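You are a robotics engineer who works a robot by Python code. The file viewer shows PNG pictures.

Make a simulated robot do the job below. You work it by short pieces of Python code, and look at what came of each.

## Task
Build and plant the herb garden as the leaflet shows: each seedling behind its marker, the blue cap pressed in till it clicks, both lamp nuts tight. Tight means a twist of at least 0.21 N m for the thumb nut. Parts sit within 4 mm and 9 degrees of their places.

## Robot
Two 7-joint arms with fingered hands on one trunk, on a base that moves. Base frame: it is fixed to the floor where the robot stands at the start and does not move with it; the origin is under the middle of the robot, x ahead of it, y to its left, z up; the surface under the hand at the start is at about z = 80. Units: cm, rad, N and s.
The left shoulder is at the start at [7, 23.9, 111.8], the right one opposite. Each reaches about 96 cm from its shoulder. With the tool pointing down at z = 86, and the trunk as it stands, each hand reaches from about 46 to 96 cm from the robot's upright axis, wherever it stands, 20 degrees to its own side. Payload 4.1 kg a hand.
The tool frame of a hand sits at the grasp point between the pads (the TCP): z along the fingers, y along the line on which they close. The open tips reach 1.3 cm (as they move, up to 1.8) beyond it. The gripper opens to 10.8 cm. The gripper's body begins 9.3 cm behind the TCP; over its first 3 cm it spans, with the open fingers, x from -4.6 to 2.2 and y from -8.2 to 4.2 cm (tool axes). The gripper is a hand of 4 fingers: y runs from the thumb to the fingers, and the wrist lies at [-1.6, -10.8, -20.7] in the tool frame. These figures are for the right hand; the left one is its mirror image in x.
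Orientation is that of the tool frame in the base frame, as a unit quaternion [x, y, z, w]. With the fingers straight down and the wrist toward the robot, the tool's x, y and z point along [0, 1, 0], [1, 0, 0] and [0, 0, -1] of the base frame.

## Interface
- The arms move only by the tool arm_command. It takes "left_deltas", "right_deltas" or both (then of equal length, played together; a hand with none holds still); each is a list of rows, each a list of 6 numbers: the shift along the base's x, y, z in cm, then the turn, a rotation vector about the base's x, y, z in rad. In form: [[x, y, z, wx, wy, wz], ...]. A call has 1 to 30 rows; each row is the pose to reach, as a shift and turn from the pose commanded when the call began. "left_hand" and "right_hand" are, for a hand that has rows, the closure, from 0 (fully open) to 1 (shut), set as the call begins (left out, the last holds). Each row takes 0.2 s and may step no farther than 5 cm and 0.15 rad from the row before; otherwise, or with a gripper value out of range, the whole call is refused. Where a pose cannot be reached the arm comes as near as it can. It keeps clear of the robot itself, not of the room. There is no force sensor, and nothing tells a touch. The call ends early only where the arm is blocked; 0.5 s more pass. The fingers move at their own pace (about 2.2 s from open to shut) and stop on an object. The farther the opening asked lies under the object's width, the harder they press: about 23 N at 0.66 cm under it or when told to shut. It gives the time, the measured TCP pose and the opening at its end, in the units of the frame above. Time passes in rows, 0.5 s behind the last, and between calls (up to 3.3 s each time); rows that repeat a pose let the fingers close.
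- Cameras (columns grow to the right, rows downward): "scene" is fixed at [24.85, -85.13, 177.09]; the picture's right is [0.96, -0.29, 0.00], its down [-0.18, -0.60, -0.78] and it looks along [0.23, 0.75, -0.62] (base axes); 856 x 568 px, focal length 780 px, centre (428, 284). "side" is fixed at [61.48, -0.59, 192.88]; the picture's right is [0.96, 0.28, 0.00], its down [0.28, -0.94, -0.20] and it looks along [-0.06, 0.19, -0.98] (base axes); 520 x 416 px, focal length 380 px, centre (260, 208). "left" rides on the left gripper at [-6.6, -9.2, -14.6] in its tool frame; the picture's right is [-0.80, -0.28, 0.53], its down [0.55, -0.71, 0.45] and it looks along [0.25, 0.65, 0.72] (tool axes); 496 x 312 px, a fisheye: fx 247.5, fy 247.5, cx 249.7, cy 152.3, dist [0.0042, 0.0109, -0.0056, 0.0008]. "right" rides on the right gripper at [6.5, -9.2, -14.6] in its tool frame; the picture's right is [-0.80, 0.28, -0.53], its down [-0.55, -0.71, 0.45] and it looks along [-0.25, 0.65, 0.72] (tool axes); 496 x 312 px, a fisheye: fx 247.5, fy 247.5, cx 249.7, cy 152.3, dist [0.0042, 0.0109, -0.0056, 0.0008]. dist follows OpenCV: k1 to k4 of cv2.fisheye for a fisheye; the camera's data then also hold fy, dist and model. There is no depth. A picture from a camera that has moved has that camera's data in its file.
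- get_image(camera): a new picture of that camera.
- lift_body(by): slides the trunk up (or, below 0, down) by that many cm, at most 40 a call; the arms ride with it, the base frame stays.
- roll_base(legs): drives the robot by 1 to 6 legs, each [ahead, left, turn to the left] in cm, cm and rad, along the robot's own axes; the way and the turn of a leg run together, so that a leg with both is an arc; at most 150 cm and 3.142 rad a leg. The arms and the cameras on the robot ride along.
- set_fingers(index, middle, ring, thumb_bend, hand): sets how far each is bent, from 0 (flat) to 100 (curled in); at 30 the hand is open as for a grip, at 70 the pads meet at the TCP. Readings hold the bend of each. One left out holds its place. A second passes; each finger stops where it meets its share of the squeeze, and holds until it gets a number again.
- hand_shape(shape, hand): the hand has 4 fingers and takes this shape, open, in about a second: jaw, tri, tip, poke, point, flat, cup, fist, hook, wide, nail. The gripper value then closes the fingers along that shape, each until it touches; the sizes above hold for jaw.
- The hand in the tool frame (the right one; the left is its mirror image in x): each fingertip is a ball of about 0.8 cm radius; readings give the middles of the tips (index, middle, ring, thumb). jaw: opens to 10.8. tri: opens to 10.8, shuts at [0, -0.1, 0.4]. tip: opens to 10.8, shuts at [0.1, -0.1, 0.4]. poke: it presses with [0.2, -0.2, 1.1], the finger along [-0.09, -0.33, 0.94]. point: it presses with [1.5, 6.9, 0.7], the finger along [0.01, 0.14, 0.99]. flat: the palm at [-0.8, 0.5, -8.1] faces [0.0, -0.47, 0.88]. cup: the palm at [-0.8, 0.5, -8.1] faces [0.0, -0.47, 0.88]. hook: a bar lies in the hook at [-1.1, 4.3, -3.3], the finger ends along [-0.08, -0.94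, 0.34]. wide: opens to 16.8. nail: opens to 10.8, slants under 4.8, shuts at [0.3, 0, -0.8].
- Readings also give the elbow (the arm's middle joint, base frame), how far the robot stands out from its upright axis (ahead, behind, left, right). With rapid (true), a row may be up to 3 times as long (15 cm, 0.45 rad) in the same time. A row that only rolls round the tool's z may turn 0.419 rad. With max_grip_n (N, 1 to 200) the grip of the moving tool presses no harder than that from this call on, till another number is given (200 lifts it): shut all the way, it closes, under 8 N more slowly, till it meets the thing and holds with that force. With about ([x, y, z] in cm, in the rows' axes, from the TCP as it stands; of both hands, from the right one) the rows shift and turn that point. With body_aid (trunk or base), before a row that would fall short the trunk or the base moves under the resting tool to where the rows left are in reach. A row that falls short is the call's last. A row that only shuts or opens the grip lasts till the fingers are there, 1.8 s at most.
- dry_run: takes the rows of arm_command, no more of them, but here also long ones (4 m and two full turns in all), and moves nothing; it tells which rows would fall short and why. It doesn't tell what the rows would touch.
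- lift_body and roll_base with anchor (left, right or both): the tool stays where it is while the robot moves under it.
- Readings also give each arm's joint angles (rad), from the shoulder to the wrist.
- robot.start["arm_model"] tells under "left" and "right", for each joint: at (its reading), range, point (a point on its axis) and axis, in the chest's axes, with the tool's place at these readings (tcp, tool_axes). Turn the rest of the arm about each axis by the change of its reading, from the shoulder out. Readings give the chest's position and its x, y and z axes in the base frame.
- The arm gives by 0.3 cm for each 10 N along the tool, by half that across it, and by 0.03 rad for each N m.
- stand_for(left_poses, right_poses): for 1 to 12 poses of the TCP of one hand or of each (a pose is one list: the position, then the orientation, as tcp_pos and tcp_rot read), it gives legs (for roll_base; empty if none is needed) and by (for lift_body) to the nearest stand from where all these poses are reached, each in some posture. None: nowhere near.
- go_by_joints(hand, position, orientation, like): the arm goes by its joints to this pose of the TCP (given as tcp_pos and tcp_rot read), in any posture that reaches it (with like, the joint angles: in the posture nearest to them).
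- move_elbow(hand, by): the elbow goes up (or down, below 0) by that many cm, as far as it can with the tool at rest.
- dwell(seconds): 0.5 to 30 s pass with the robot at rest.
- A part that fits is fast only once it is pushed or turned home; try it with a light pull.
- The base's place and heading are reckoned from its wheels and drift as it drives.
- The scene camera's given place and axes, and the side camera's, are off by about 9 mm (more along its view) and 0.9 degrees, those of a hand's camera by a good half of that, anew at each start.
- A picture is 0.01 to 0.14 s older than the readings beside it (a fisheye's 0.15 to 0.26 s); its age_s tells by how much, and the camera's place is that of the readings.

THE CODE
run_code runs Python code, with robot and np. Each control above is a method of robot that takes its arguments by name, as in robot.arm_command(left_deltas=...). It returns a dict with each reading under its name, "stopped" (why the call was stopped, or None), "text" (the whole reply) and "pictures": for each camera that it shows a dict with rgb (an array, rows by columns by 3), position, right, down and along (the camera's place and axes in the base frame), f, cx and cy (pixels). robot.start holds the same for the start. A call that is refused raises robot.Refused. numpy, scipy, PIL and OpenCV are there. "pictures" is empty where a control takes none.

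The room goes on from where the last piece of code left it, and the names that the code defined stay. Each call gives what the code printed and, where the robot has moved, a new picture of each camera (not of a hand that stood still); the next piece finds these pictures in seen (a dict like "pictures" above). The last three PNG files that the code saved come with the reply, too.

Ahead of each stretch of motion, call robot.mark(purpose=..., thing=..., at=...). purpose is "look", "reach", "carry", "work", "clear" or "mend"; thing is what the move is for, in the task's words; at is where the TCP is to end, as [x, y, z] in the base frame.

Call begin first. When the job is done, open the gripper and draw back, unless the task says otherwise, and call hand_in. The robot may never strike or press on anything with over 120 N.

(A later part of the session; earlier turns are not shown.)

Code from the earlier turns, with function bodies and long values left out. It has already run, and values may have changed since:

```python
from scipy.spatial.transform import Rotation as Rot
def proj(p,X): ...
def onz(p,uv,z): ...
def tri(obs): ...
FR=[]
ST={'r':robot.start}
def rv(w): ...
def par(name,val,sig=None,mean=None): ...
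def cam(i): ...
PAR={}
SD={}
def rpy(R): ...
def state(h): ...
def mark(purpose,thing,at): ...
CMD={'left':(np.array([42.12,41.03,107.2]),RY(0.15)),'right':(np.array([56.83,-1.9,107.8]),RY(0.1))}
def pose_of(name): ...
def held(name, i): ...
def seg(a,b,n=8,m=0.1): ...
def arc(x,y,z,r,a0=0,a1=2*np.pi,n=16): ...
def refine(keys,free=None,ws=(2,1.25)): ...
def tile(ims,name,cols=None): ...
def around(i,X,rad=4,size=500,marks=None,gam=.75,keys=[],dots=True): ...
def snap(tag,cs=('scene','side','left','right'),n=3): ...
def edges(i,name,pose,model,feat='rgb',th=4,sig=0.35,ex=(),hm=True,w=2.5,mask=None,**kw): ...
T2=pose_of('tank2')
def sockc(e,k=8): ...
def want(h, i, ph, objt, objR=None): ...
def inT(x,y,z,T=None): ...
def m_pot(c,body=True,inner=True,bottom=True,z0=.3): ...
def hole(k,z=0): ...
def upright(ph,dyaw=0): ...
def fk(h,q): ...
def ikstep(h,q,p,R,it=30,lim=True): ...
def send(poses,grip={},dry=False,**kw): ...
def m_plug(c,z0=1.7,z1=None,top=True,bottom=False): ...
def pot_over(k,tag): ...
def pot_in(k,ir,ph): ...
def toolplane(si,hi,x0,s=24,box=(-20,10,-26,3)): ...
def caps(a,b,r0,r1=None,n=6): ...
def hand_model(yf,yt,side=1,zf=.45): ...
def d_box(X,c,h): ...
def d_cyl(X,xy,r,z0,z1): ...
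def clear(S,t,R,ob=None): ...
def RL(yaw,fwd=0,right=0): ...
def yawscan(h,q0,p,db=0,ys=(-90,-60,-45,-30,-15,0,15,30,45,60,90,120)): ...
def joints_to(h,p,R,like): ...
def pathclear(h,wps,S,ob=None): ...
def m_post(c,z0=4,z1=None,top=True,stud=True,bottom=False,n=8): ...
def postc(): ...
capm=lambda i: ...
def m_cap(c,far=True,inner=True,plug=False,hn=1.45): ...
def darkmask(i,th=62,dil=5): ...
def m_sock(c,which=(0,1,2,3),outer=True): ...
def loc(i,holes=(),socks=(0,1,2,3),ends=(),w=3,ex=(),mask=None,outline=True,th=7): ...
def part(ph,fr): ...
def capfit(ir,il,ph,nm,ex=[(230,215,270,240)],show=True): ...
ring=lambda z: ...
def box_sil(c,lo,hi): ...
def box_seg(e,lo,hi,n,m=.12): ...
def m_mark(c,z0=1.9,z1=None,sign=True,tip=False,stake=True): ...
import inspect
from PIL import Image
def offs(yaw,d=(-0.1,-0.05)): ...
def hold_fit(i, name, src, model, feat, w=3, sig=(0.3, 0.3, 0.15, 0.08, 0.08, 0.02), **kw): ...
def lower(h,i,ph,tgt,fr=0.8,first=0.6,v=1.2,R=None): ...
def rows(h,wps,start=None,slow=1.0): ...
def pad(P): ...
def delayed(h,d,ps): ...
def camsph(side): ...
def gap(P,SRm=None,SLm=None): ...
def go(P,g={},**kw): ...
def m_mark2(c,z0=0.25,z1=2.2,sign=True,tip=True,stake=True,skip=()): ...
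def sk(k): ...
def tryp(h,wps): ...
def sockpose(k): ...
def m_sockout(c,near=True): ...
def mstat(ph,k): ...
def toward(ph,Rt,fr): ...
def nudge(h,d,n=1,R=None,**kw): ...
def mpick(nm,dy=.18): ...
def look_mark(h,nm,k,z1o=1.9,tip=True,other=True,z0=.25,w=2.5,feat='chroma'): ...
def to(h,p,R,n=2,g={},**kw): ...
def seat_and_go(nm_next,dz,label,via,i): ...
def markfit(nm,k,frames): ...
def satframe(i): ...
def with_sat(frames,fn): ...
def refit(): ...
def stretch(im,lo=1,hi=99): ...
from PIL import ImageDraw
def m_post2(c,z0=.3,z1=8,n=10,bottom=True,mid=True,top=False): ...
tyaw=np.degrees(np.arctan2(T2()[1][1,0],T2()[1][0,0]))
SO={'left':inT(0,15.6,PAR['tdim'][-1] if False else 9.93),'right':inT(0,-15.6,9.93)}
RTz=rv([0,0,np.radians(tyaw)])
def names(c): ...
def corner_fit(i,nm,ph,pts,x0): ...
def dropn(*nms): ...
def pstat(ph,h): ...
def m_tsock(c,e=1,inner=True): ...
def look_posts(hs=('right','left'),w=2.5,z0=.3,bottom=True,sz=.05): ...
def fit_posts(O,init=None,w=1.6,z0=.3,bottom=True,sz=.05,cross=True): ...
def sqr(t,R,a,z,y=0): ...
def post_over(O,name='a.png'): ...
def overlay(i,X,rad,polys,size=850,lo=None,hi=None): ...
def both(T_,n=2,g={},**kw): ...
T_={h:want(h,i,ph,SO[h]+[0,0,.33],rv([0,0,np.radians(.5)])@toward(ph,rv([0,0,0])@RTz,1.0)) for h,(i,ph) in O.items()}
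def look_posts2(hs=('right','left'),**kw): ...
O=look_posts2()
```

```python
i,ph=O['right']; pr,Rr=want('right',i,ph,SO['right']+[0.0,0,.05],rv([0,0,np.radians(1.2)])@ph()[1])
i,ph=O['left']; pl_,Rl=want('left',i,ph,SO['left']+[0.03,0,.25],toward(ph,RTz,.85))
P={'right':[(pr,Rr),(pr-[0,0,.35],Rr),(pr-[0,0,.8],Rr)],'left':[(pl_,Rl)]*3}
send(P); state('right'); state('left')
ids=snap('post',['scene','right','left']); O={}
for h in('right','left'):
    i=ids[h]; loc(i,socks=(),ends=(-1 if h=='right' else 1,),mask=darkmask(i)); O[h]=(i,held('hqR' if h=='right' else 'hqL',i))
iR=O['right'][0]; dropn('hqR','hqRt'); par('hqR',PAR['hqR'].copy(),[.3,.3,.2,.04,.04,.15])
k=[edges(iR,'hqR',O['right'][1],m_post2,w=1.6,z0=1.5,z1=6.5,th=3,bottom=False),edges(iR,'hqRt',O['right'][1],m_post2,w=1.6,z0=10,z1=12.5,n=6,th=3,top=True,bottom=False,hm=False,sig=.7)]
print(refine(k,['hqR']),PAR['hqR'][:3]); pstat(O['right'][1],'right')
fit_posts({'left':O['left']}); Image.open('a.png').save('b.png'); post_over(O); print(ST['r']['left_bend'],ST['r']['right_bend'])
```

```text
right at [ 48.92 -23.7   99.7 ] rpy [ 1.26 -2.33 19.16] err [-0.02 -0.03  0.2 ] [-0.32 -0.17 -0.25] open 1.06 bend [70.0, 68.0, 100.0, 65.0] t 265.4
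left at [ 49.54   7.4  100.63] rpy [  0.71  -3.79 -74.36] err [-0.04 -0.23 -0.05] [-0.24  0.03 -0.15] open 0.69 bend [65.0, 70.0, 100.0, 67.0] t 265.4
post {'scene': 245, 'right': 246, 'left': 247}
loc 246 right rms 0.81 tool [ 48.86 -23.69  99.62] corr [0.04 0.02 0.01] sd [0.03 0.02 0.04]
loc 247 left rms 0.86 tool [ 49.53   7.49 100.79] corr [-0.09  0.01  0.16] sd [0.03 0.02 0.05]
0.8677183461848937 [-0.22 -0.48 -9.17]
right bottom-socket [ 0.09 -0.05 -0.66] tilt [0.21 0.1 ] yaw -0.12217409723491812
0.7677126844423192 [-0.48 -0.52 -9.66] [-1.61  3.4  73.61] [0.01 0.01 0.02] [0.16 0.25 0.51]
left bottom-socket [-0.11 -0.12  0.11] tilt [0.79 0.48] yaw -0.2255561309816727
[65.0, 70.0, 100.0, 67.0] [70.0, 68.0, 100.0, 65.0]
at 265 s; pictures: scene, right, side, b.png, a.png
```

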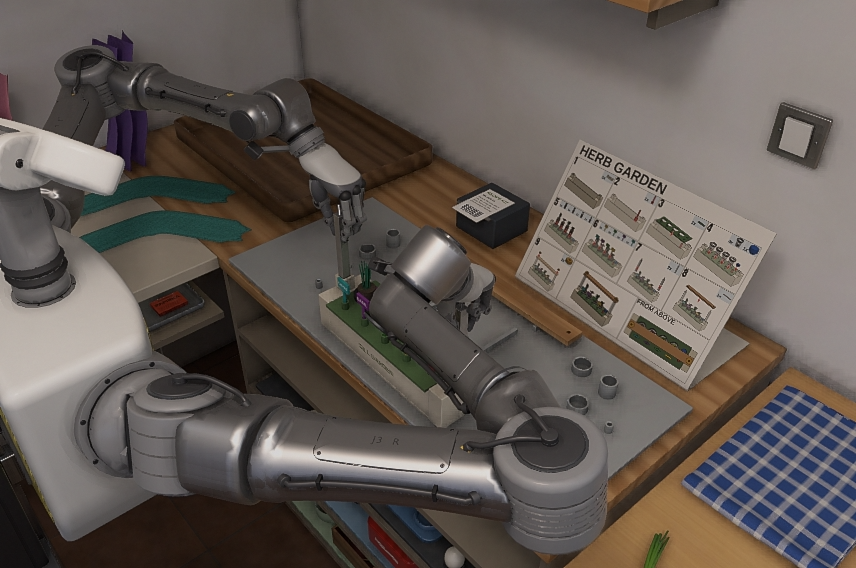

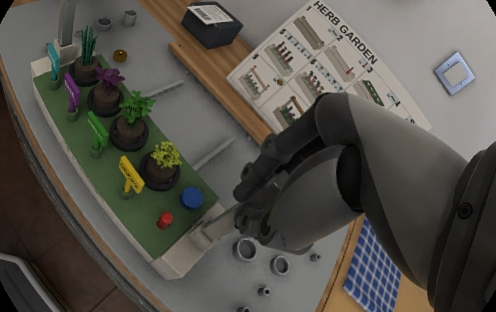

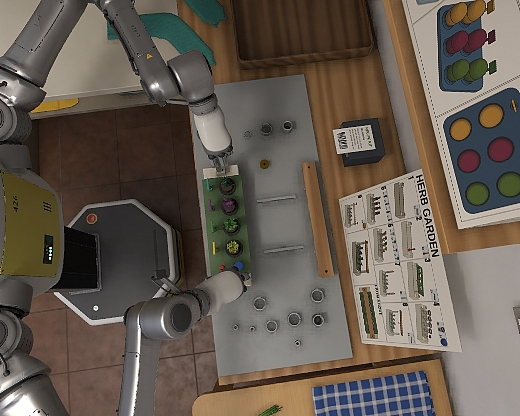

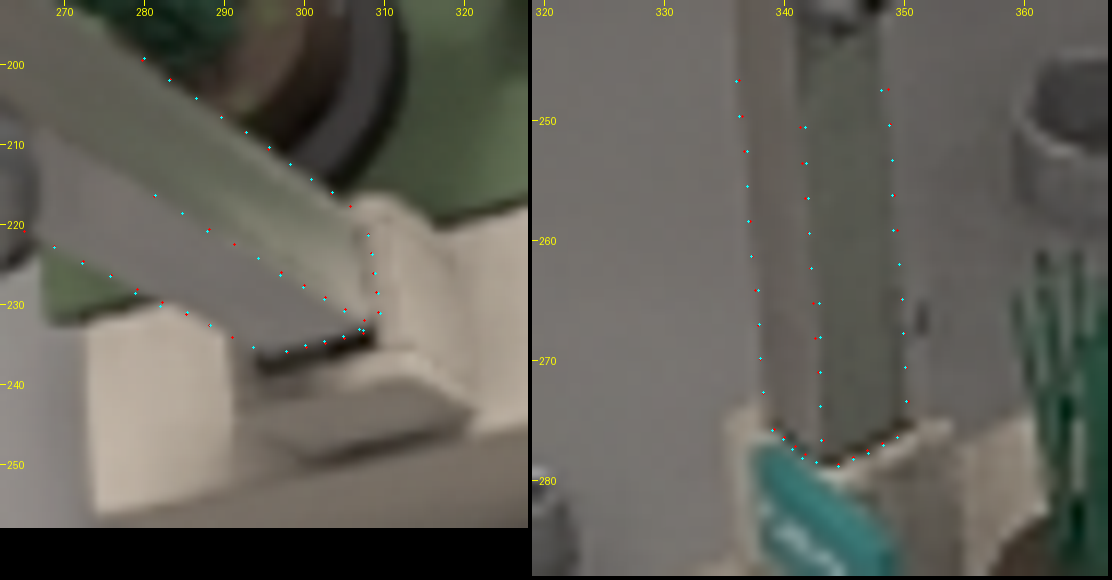

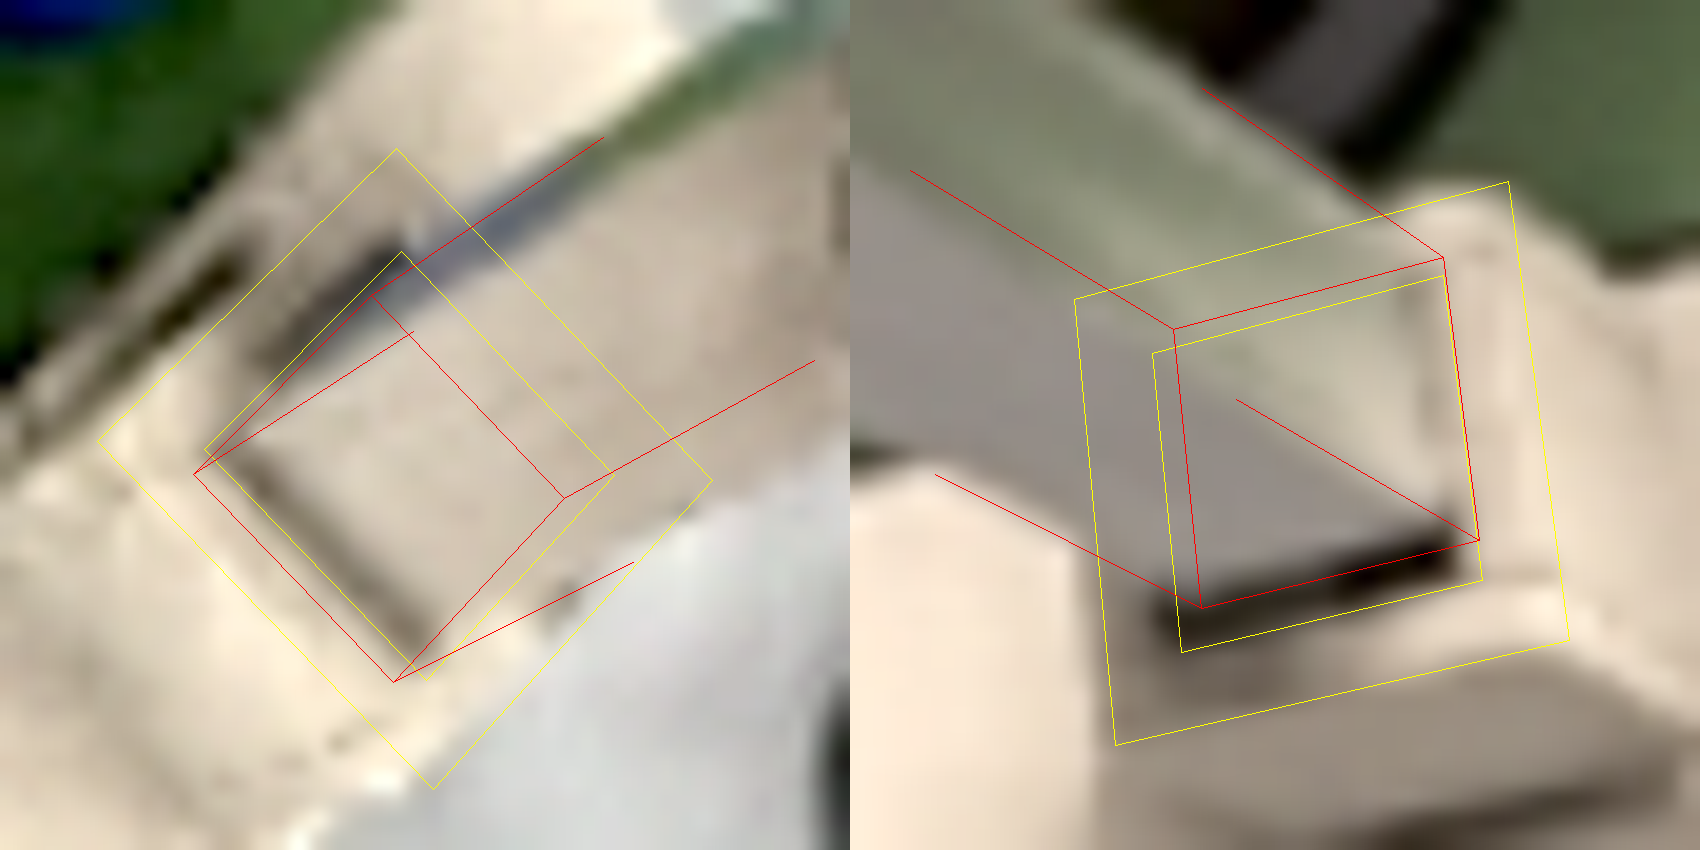

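```python
pr,Rr=CMD['right']; pl_,Rl=CMD['left']; d=np.array([.12,.13,0])
P={'right':[(pr+[-.02,.02,-.6*(k+1)],Rr) for k in range(4)],'left':[(pl_+d+[0,0,.03],Rl),(pl_+d+[0,0,-.1],Rl),(pl_+d+[0,0,-.45],Rl),(pl_+d+[0,0,-.85],Rl)]}
send(P); state('right'); state('left')
def look_in(hs=('right','left')):
    ids=snap('post',['scene','right','left']); O={}; ims=[]
    for h in('right','left'):
        i=ids[h]; loc(i,socks=(),ends=(-1 if h=='right' else 1,),mask=darkmask(i)); nm='hqR' if h=='right' else 'hqL'; O[h]=(i,held(nm,i))
        if h not in hs: continue
        dropn(nm,nm+'t'); par(nm,PAR[nm].copy(),[.3,.3,.4,.04,.04,.15])
        k=[edges(i,nm,O[h][1],m_post2,w=1.8,z0=3.6,z1=7,th=3,bottom=False),edges(i,nm+'t',O[h][1],m_post2,w=3,z0=10,z1=12.5,n=6,th=3,top=True,bottom=False,hm=False,sig=.7)]
        print(refine(k,[nm],ws=(2.5,1.25)),PAR[nm][:3],np.degrees(PAR[nm][3:])); pstat(O[h][1],h)
        ims.append(around(i,SO[h]+[0,0,5],5.5,800,keys=k))
    tile(ims,'a.png',2); print(ST['r']['left_bend'],ST['r']['right_bend']); return O
O=look_in()
```

```text
right at [ 48.83 -23.69  97.49] rpy [ 1.25 -2.58 19.05] err [-0.1  -0.04  0.39] [-0.25 -0.42 -0.35] open 1.17 bend [70.0, 68.0, 100.0, 65.0] t 266.7
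left at [49.53  7.62 99.87] rpy [  0.71  -3.79 -74.36] err [-0.17 -0.14  0.04] [-0.24  0.03 -0.15] open 0.69 bend [66.0, 70.0, 100.0, 67.0] t 266.7
post {'scene': 248, 'right': 249, 'left': 250}
loc 249 right rms 0.76 tool [ 48.86 -23.61  97.47] corr [ 0.09  0.07 -0.01] sd [0.02 0.02 0.04]
0.9211452388141431 [-0.83 -0.17 -8.58] [ -1.58   3.51 -21.54]
right bottom-socket [-0.57  0.11 -2.24] tilt [0.8  0.52] yaw -1.968426711064538
loc 250 left rms 0.75 tool [ 49.62   7.73 100.04] corr [-0.    0.05  0.13] sd [0.03 0.02 0.05]
0.7355493896079495 [-0.62 -0.59 -9.64] [-1.55  3.26 74.49]
left bottom-socket [-0.11  0.23 -0.65] tilt [0.59 0.63] yaw 0.705779009104404
[66.0, 70.0, 100.0, 67.0] [70.0, 68.0, 100.0, 65.0]
at 267 s; pictures: scene, right, left, side, a.png
```

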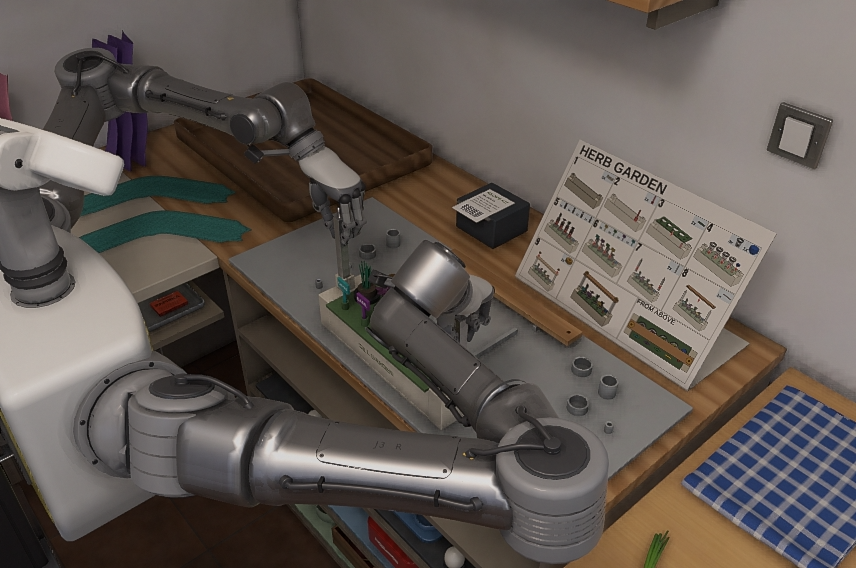

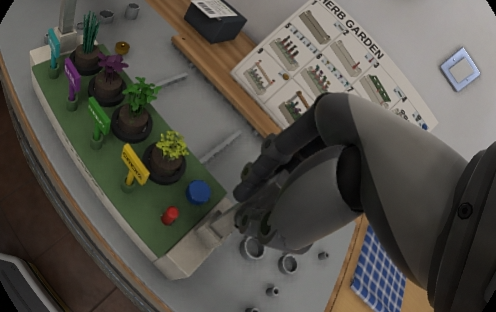

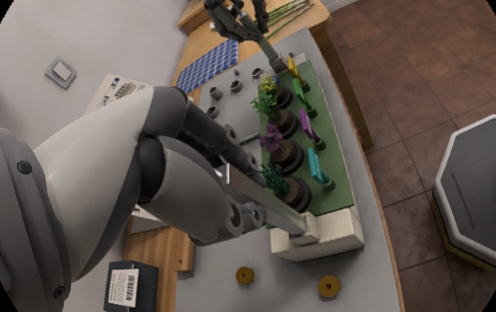

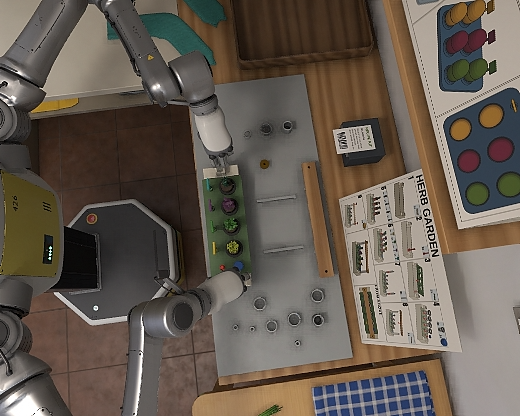

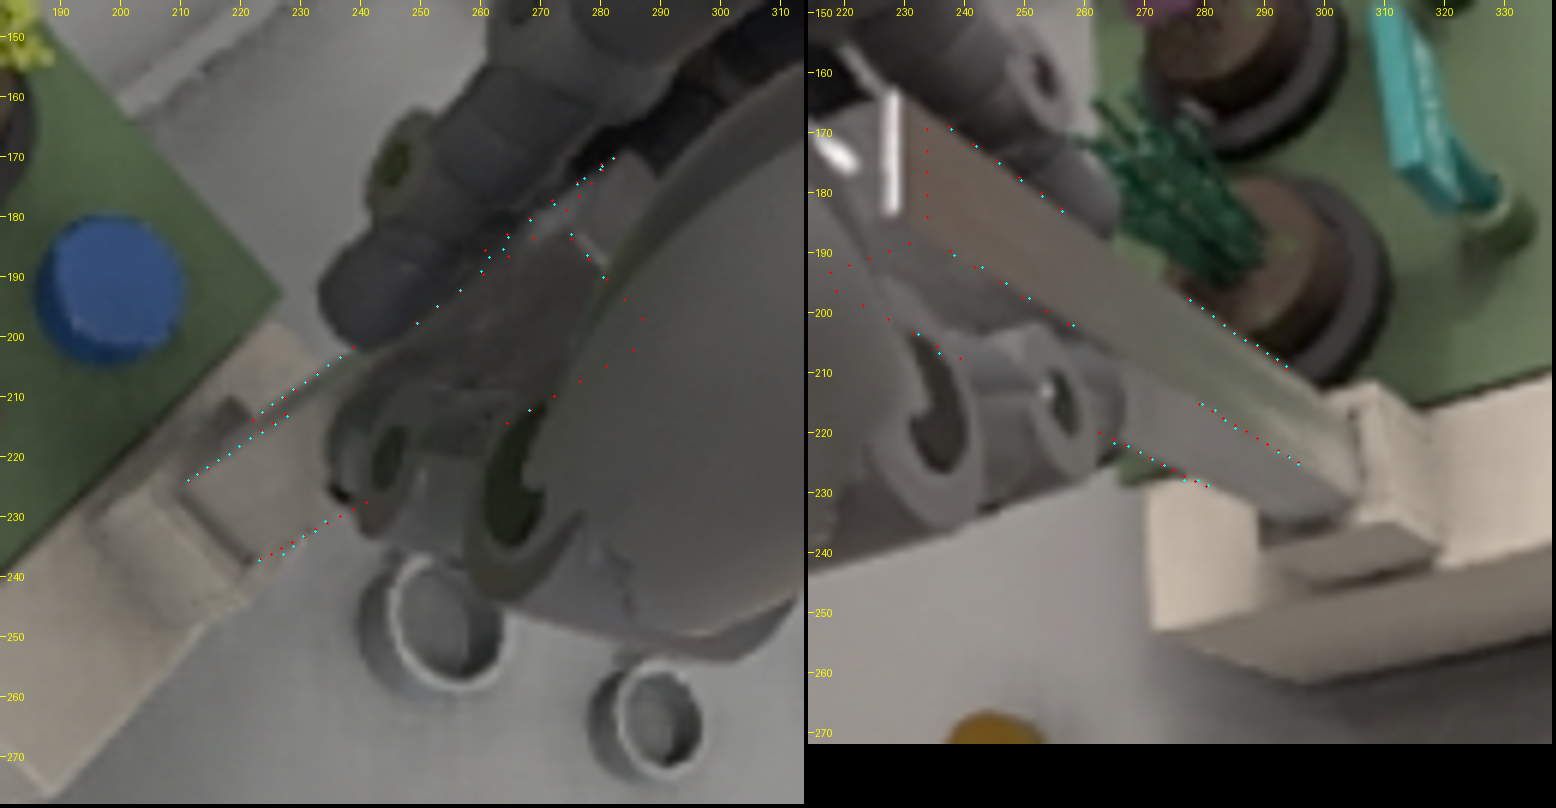

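```python
pr,Rr=CMD['right']; pl_,Rl=CMD['left']
mark('work','two square posts, pressed home',pr-[0,0,.4])
P={'right':[(pr+[0,0,-.1*(k+1)],Rr) for k in range(4)]+[(pr+[0,0,-.4],Rr)],'left':[(pl_+[0,-.05,-z],Rl) for z in(.6,1.3,1.9,2.4,2.75)]}
send(P); state('right'); state('left')
O=look_in()
```

```text
right at [ 48.95 -23.6   97.34] rpy [ 1.17 -2.99 19.15] err [0.03 0.05 0.64] [-0.18 -0.83 -0.26] open 1.23 bend [70.0, 67.0, 100.0, 65.0] t 268.2
left at [49.81  7.55 97.55] rpy [  0.73  -4.04 -74.26] err [ 0.11 -0.15  0.47] [-0.48 -0.06 -0.04] open 0.81 bend [66.0, 71.0, 100.0, 67.0] t 268.2
post {'scene': 251, 'right': 252, 'left': 253}
loc 252 right rms 1.03 tool [ 48.8  -23.58  97.35] corr [-0.08  0.01  0.04] sd [0.02 0.02 0.04]
0.5292697784312473 [-0.82 -0.17 -8.52] [ -1.48   3.54 -19.46]
right bottom-socket [-0.57  0.14 -2.3 ] tilt [0.5  0.45] yaw 0.16760642161180783
loc 253 left rms 0.94 tool [49.58  7.62 97.63] corr [-0.15  0.07  0.09] sd [0.02 0.02 0.04]
0.7082096240751087 [-0.63 -0.54 -9.64] [-0.96  3.08 70.44]
left bottom-socket [-0.1   0.12 -3.05] tilt [-0.1  0.8] yaw -3.3257060250983557
[66.0, 71.0, 100.0, 67.0] [70.0, 67.0, 100.0, 65.0]
at 268 s; pictures: scene, left, side, a.png
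```

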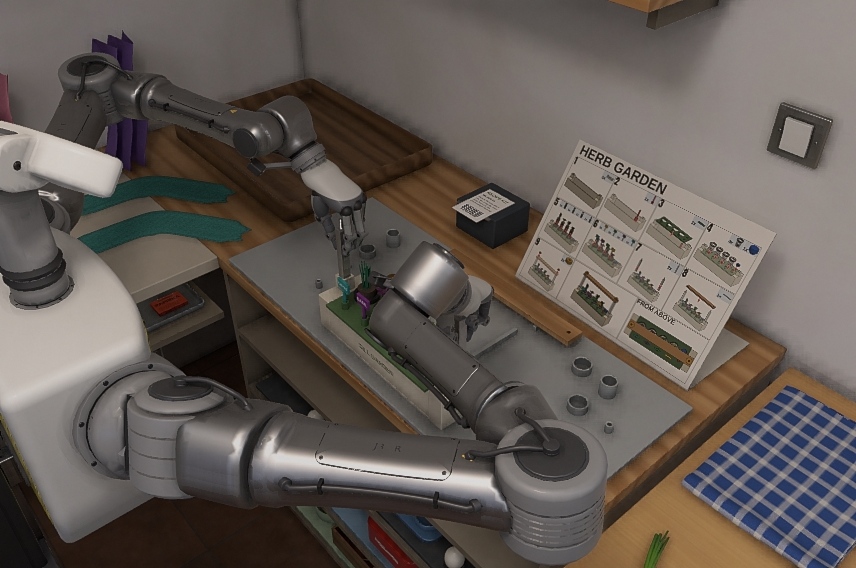

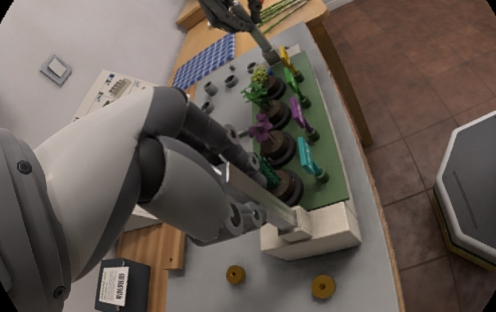

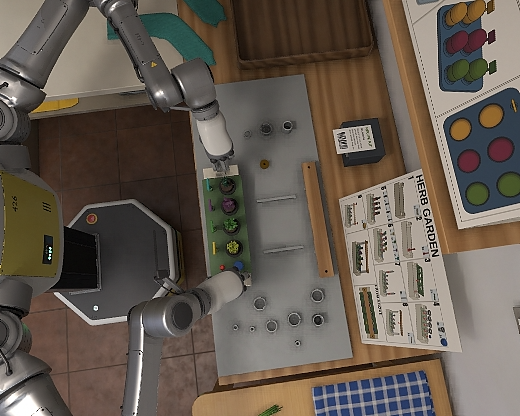

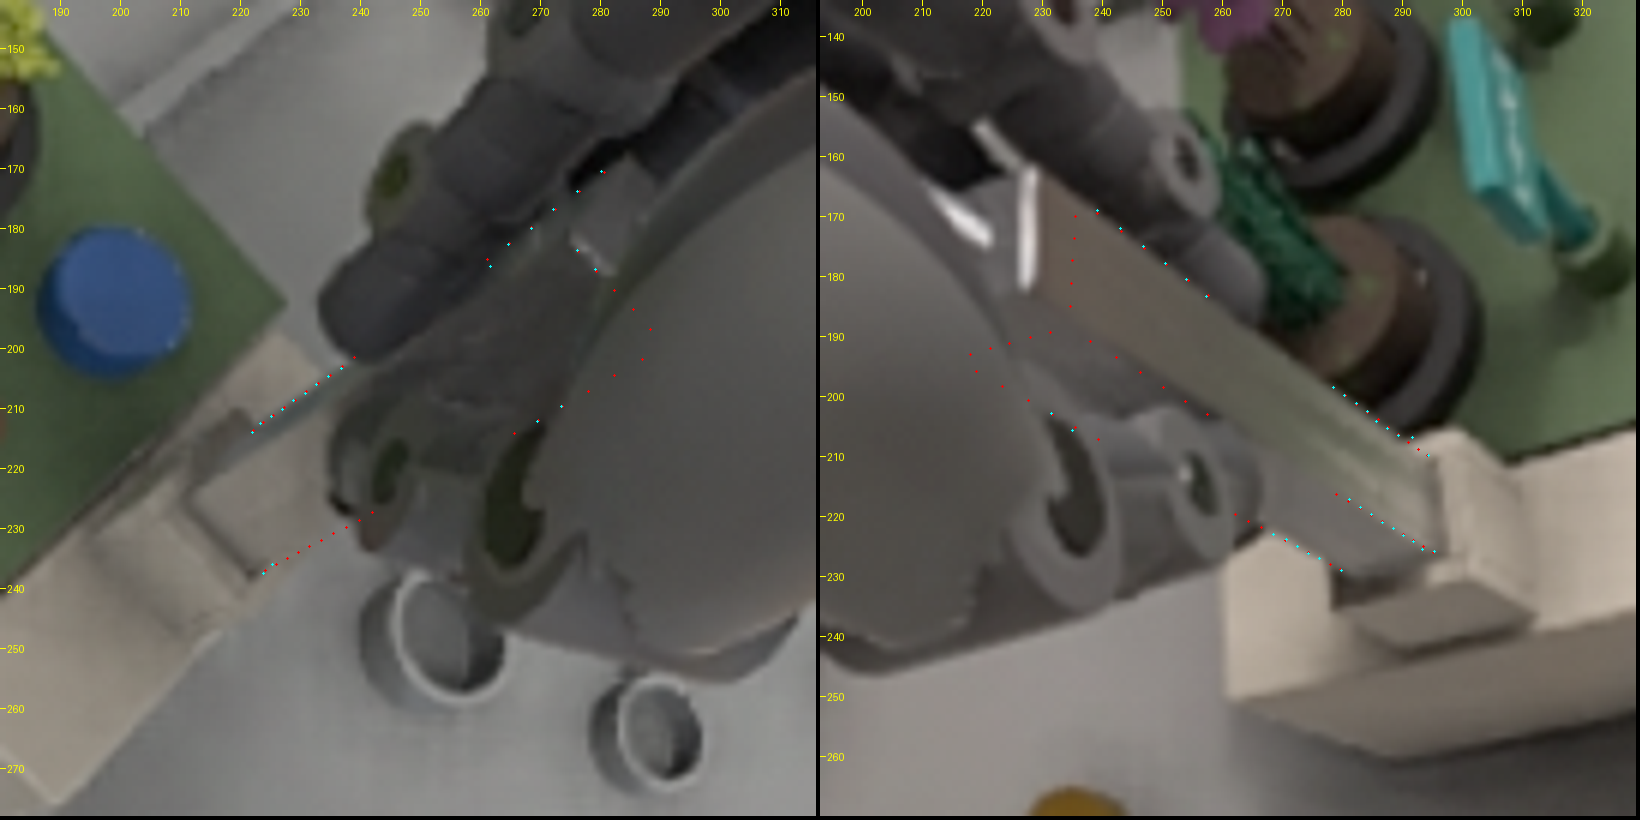

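```python
print(PAR['lampL'],PAR['lampR'])
par('ldim',np.array([17.0,2.0,1.1,15.6,0.38]),[.4,.2,.3,.15,.1])
par('lamp0',np.array([75.55,-8.85,83.6,0,0,0]),[.5,.5,.3,.01,.01,.03]); L0=pose_of('lamp0')
def m_lamp(c,holes=(1,-1),ends=(1,-1),yr=(-1,1),long=True,low=True,n=14):
    sx=np.sign(c[0]) if abs(c[0])>2.2 else 0
    def f():
        L,W,T,D,r=PAR['ldim']; o=[]
        if long:
            o+=[seg((x*W,yr[0]*L,0),(x*W,yr[1]*L,0),n,.02) for x in(1,-1)]
            if sx and low: o+=[seg((sx*W,yr[0]*L,-T),(sx*W,yr[1]*L,-T),n,.02)]
        for e in ends:
            o+=[seg((-W,e*L,0),(W,e*L,0),5,.12)]
            if low and e*c[1]>L+2: o+=[seg((-W,e*L,-T),(W,e*L,-T),5,.12)]
        for e in holes:
            a=np.linspace(0,2*np.pi,11)[:-1]; o+=[np.c_[r*np.cos(a),e*D+r*np.sin(a),0*a]]
        return o
    return f,['ldim']
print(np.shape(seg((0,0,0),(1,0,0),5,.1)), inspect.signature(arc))
tile([around(127,PAR['lampR'][:3],4,450),around(211,PAR['lampR'][:3],4,450),around(227,PAR['lampR'][:3],4,450),around(152,PAR['lampL'][:3],4,450),around(236,PAR['lampL'][:3],4,450),around(237,PAR['lampL'][:3],4,450),around(222,PAR['lampL'][:3],5,450),around(215,np.array([75.5,-8,83]),16,450),around(127,np.array([84,-22,86.]),6,450)],'a.png',3)
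```

```text
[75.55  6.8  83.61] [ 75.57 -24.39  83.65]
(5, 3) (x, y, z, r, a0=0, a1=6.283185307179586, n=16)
at 268 s; pictures: a.png
```

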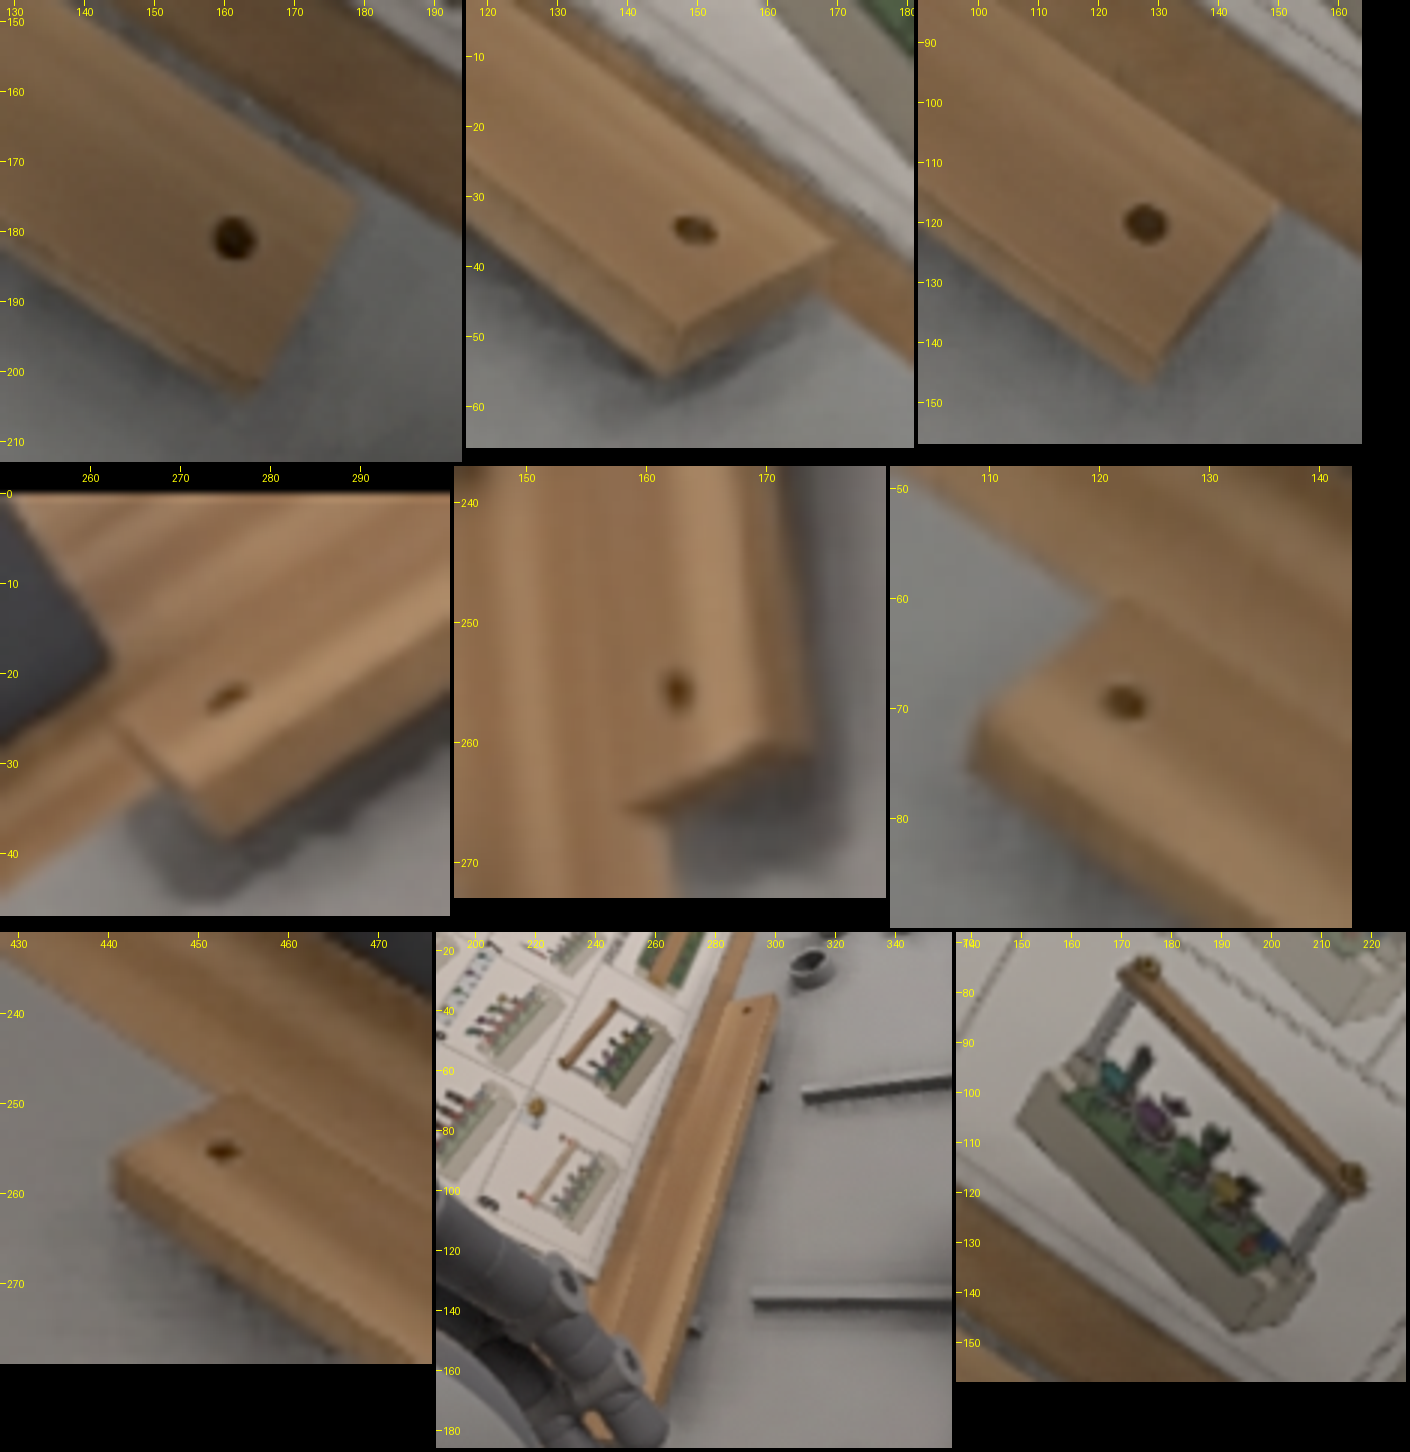

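```python
def m_lamp(c,holes=(1,-1),ends=(1,-1),yr=(-1,1),long=(1,-1),low=True,n=14):
    sx=np.sign(c[0]) if abs(c[0])>4 else 0
    def f():
        L,W,T,D,r=PAR['ldim']; o=[]
        o+=[seg((x*W,yr[0]*L,0),(x*W,yr[1]*L,0),n,.02) for x in long]
        if sx and low: o+=[seg((sx*W,yr[0]*L,-T),(sx*W,yr[1]*L,-T),n,.02)]
        for e in ends:
            if low and e*c[1]>L+2: o+=[seg((-W,e*L,-T),(W,e*L,-T),5,.12)]
            o+=[seg((-W,e*L,0),(W,e*L,0),5,.12)]
        for e in holes: o+=[arc(0,e*D,0,r,n=10)]
        return o
    return f,['ldim']
PAR['lamp0'][:3]=[75.56,-8.8,83.63]
kk=[edges(127,'lamp',L0,m_lamp,w=2.5,holes=(-1,),ends=(-1,),yr=(-1,-.3)),edges(211,'lamp',L0,m_lamp,w=2.5,holes=(-1,),ends=(-1,),yr=(-1,-.6),n=6),edges(227,'lamp',L0,m_lamp,w=2.5,holes=(-1,),ends=(-1,),yr=(-1,-.4)),
    edges(152,'lamp',L0,m_lamp,w=2,holes=(1,),ends=(1,),yr=(.5,1),long=(-1,),n=6),edges(237,'lamp',L0,m_lamp,w=2,holes=(1,),ends=(1,),yr=(-.3,1),long=(-1,)),edges(236,'lamp',L0,m_lamp,w=2,holes=(1,),ends=(1,),yr=(.3,1),long=(-1,)),
    edges(222,'lamp',L0,m_lamp,w=1.5,holes=(1,),ends=(1,),yr=(0,1),long=(-1,)),edges(223,'lamp',L0,m_lamp,w=1.5,holes=(),low=False),edges(215,'lamp',L0,m_lamp,w=2,holes=(-1,),ends=(-1,),yr=(-1,.3),long=(-1,))]
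print(refine(kk,['lamp0','ldim'],ws=(2,1.5,1.25)),PAR['lamp0'][:3],np.degrees(PAR['lamp0'][3:]),PAR['ldim'],SD['ldim'])
def lh(ph,e): t,R=ph(); return t+R@np.array([0,e*PAR['ldim'][3],0])
print(lh(L0,1),lh(L0,-1))
tile([around(q,lh(L0,e),4,450,keys=kk) for q,e in((127,-1),(211,-1),(227,-1),(152,1),(237,1),(236,1))],'a.png',3)
```

```text
1.031106752275401 [75.55 -8.84 83.64] [-0.27 -0.19  0.08] [17.21  1.99  1.13 15.61  0.34] [0.01 0.01 0.01 0.01 0.01]
[75.52  6.78 83.57] [ 75.57 -24.45  83.71]
at 268 s; pictures: a.png
```

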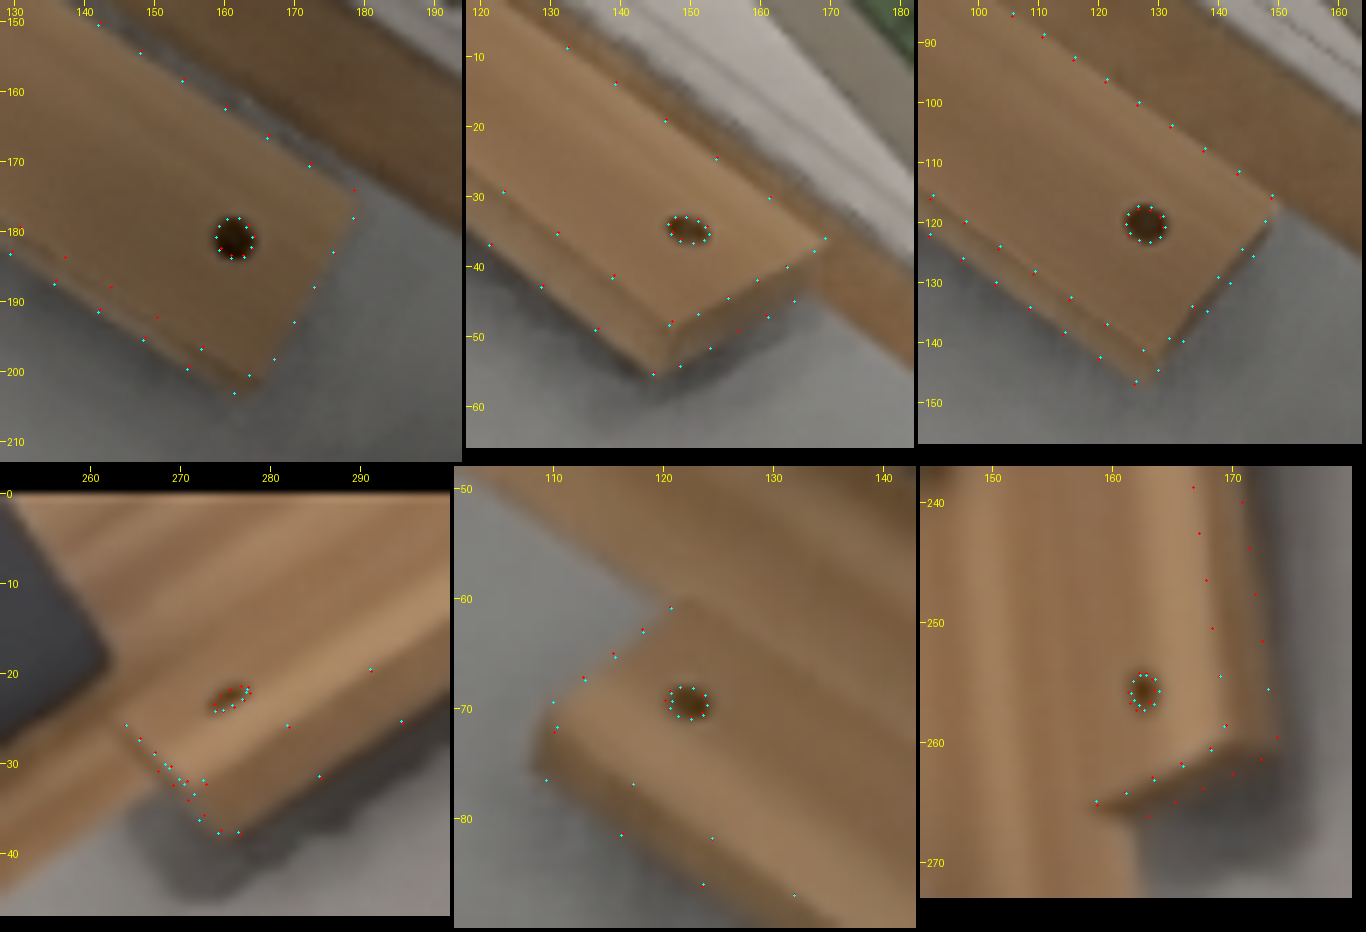

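```python
iR,iL=O['right'][0],O['left'][0]
pr,Rr=CMD['right']; pl_,Rl=CMD['left']
mark('clear','two square posts',pr+[0,0,8.6])
zs=[.35,.45,1.2,3.0,5.2,7.2,8.6]
P={'right':[(pr+[0,0,z],Rr) for z in zs],'left':[(pl_+[0,0,z-.1],Rl) for z in zs]}
send(P,{'right':1-3.6/10.8,'left':1-3.6/10.8},max_grip_n=14); state('right'); state('left')
ids=snap('po9',['scene','side','left','right']); iL,iR,iS=ids['left'],ids['right'],ids['scene']
kdR=loc(iR,socks=(),ends=(-1,),mask=darkmask(iR)); kdL=loc(iL,socks=(),ends=(1,),mask=darkmask(iL))
for nm,e in(('pR1',-1),('pL1',1)): par(nm,np.r_[inT(0,e*15.6,7.04),0,0,np.radians(tyaw)],[.06,.06,.15,.015,.015,.03])
PR1,PL1=pose_of('pR1'),pose_of('pL1')
kp=[edges(iR,'pR1',PR1,m_post,w=2.5,z0=3.3,hm=False),edges(iL,'pL1',PL1,m_post,w=2.5,z0=3.3,hm=False),edges(iS,'pL1',PL1,m_post,w=1.5,z0=4.5),edges(iL,'pR1',PR1,m_post,w=1.5,z0=3.3,top=False),edges(iR,'pL1',PL1,m_post,w=1.5,z0=3.3,z1=9,top=False,stud=False)]
print(refine(kp,['pR1','pL1']))
def tip(ph): t,R=ph(); return t+R@np.array([0,0,PAR['qdim'][3]])
for nm,ph,h in(('pR1',PR1,'right'),('pL1',PL1,'left')): print(nm,PAR[nm][:3]-SO[h],np.degrees(PAR[nm][3:]),'tip',tip(ph),tip(ph)-SO[h])
tile([around(iR,tip(PR1)-[0,0,4],5,600,keys=kp),around(iL,tip(PL1)-[0,0,4],5,600,keys=kp),around(iS,tip(PL1)-[0,0,5],7,600,keys=kp),around(iL,tip(PR1)-[0,0,5],7,600,keys=kp)],'a.png',2)
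# the black box and its card
for a,b in(((452.5,206),(333,129)),((477.5,222.5),(337,153))): print(tri([(cam(120),a),(cam(121),b)]) if False else (onz(cam(120),a,88),onz(cam(121),b,88)))
```

```text
right at [ 48.8  -23.63 105.58] rpy [ 1.2  -2.48 19.2 ] err [-0.13  0.02  0.28] [-0.33 -0.33 -0.2 ] open 3.54 bend [56.0, 57.0, 95.0, 57.0] t 270.0
left at [ 49.71   7.71 105.56] rpy [  0.81  -3.83 -74.11] err [ 0.01 -0.   -0.02] [-0.25 -0.08  0.11] open 3.46 bend [56.0, 57.0, 95.0, 57.0] t 270.0
po9 {'scene': 254, 'side': 255, 'left': 256, 'right': 257}
loc 257 right rms 0.74 tool [ 48.79 -23.54 105.27] corr [ 0.06  0.05 -0.3 ] sd [0.04 0.03 0.05]
loc 256 left rms 0.71 tool [ 49.77   7.76 105.27] corr [-0.02 -0.02 -0.27] sd [0.04 0.03 0.05]
1.172022210289902
pR1 [-0.    0.03 -2.58] [-0.45  0.19  1.64] tip [ 49.06 -23.71 103.27] [ 0.05  0.14 12.18]
pL1 [-0.06  0.07 -2.66] [ 0.23  0.8  -1.04] tip [ 49.45   7.35 103.12] [ 0.15  0.01 12.1 ]
(array([83.34, 15.67, 88.  ]), array([83.62, 16.23, 88.  ]))
(array([83.02,  7.6 , 88.  ]), array([83.51,  8.71, 88.  ]))
at 270 s; pictures: scene, right, left, side, a.png
```

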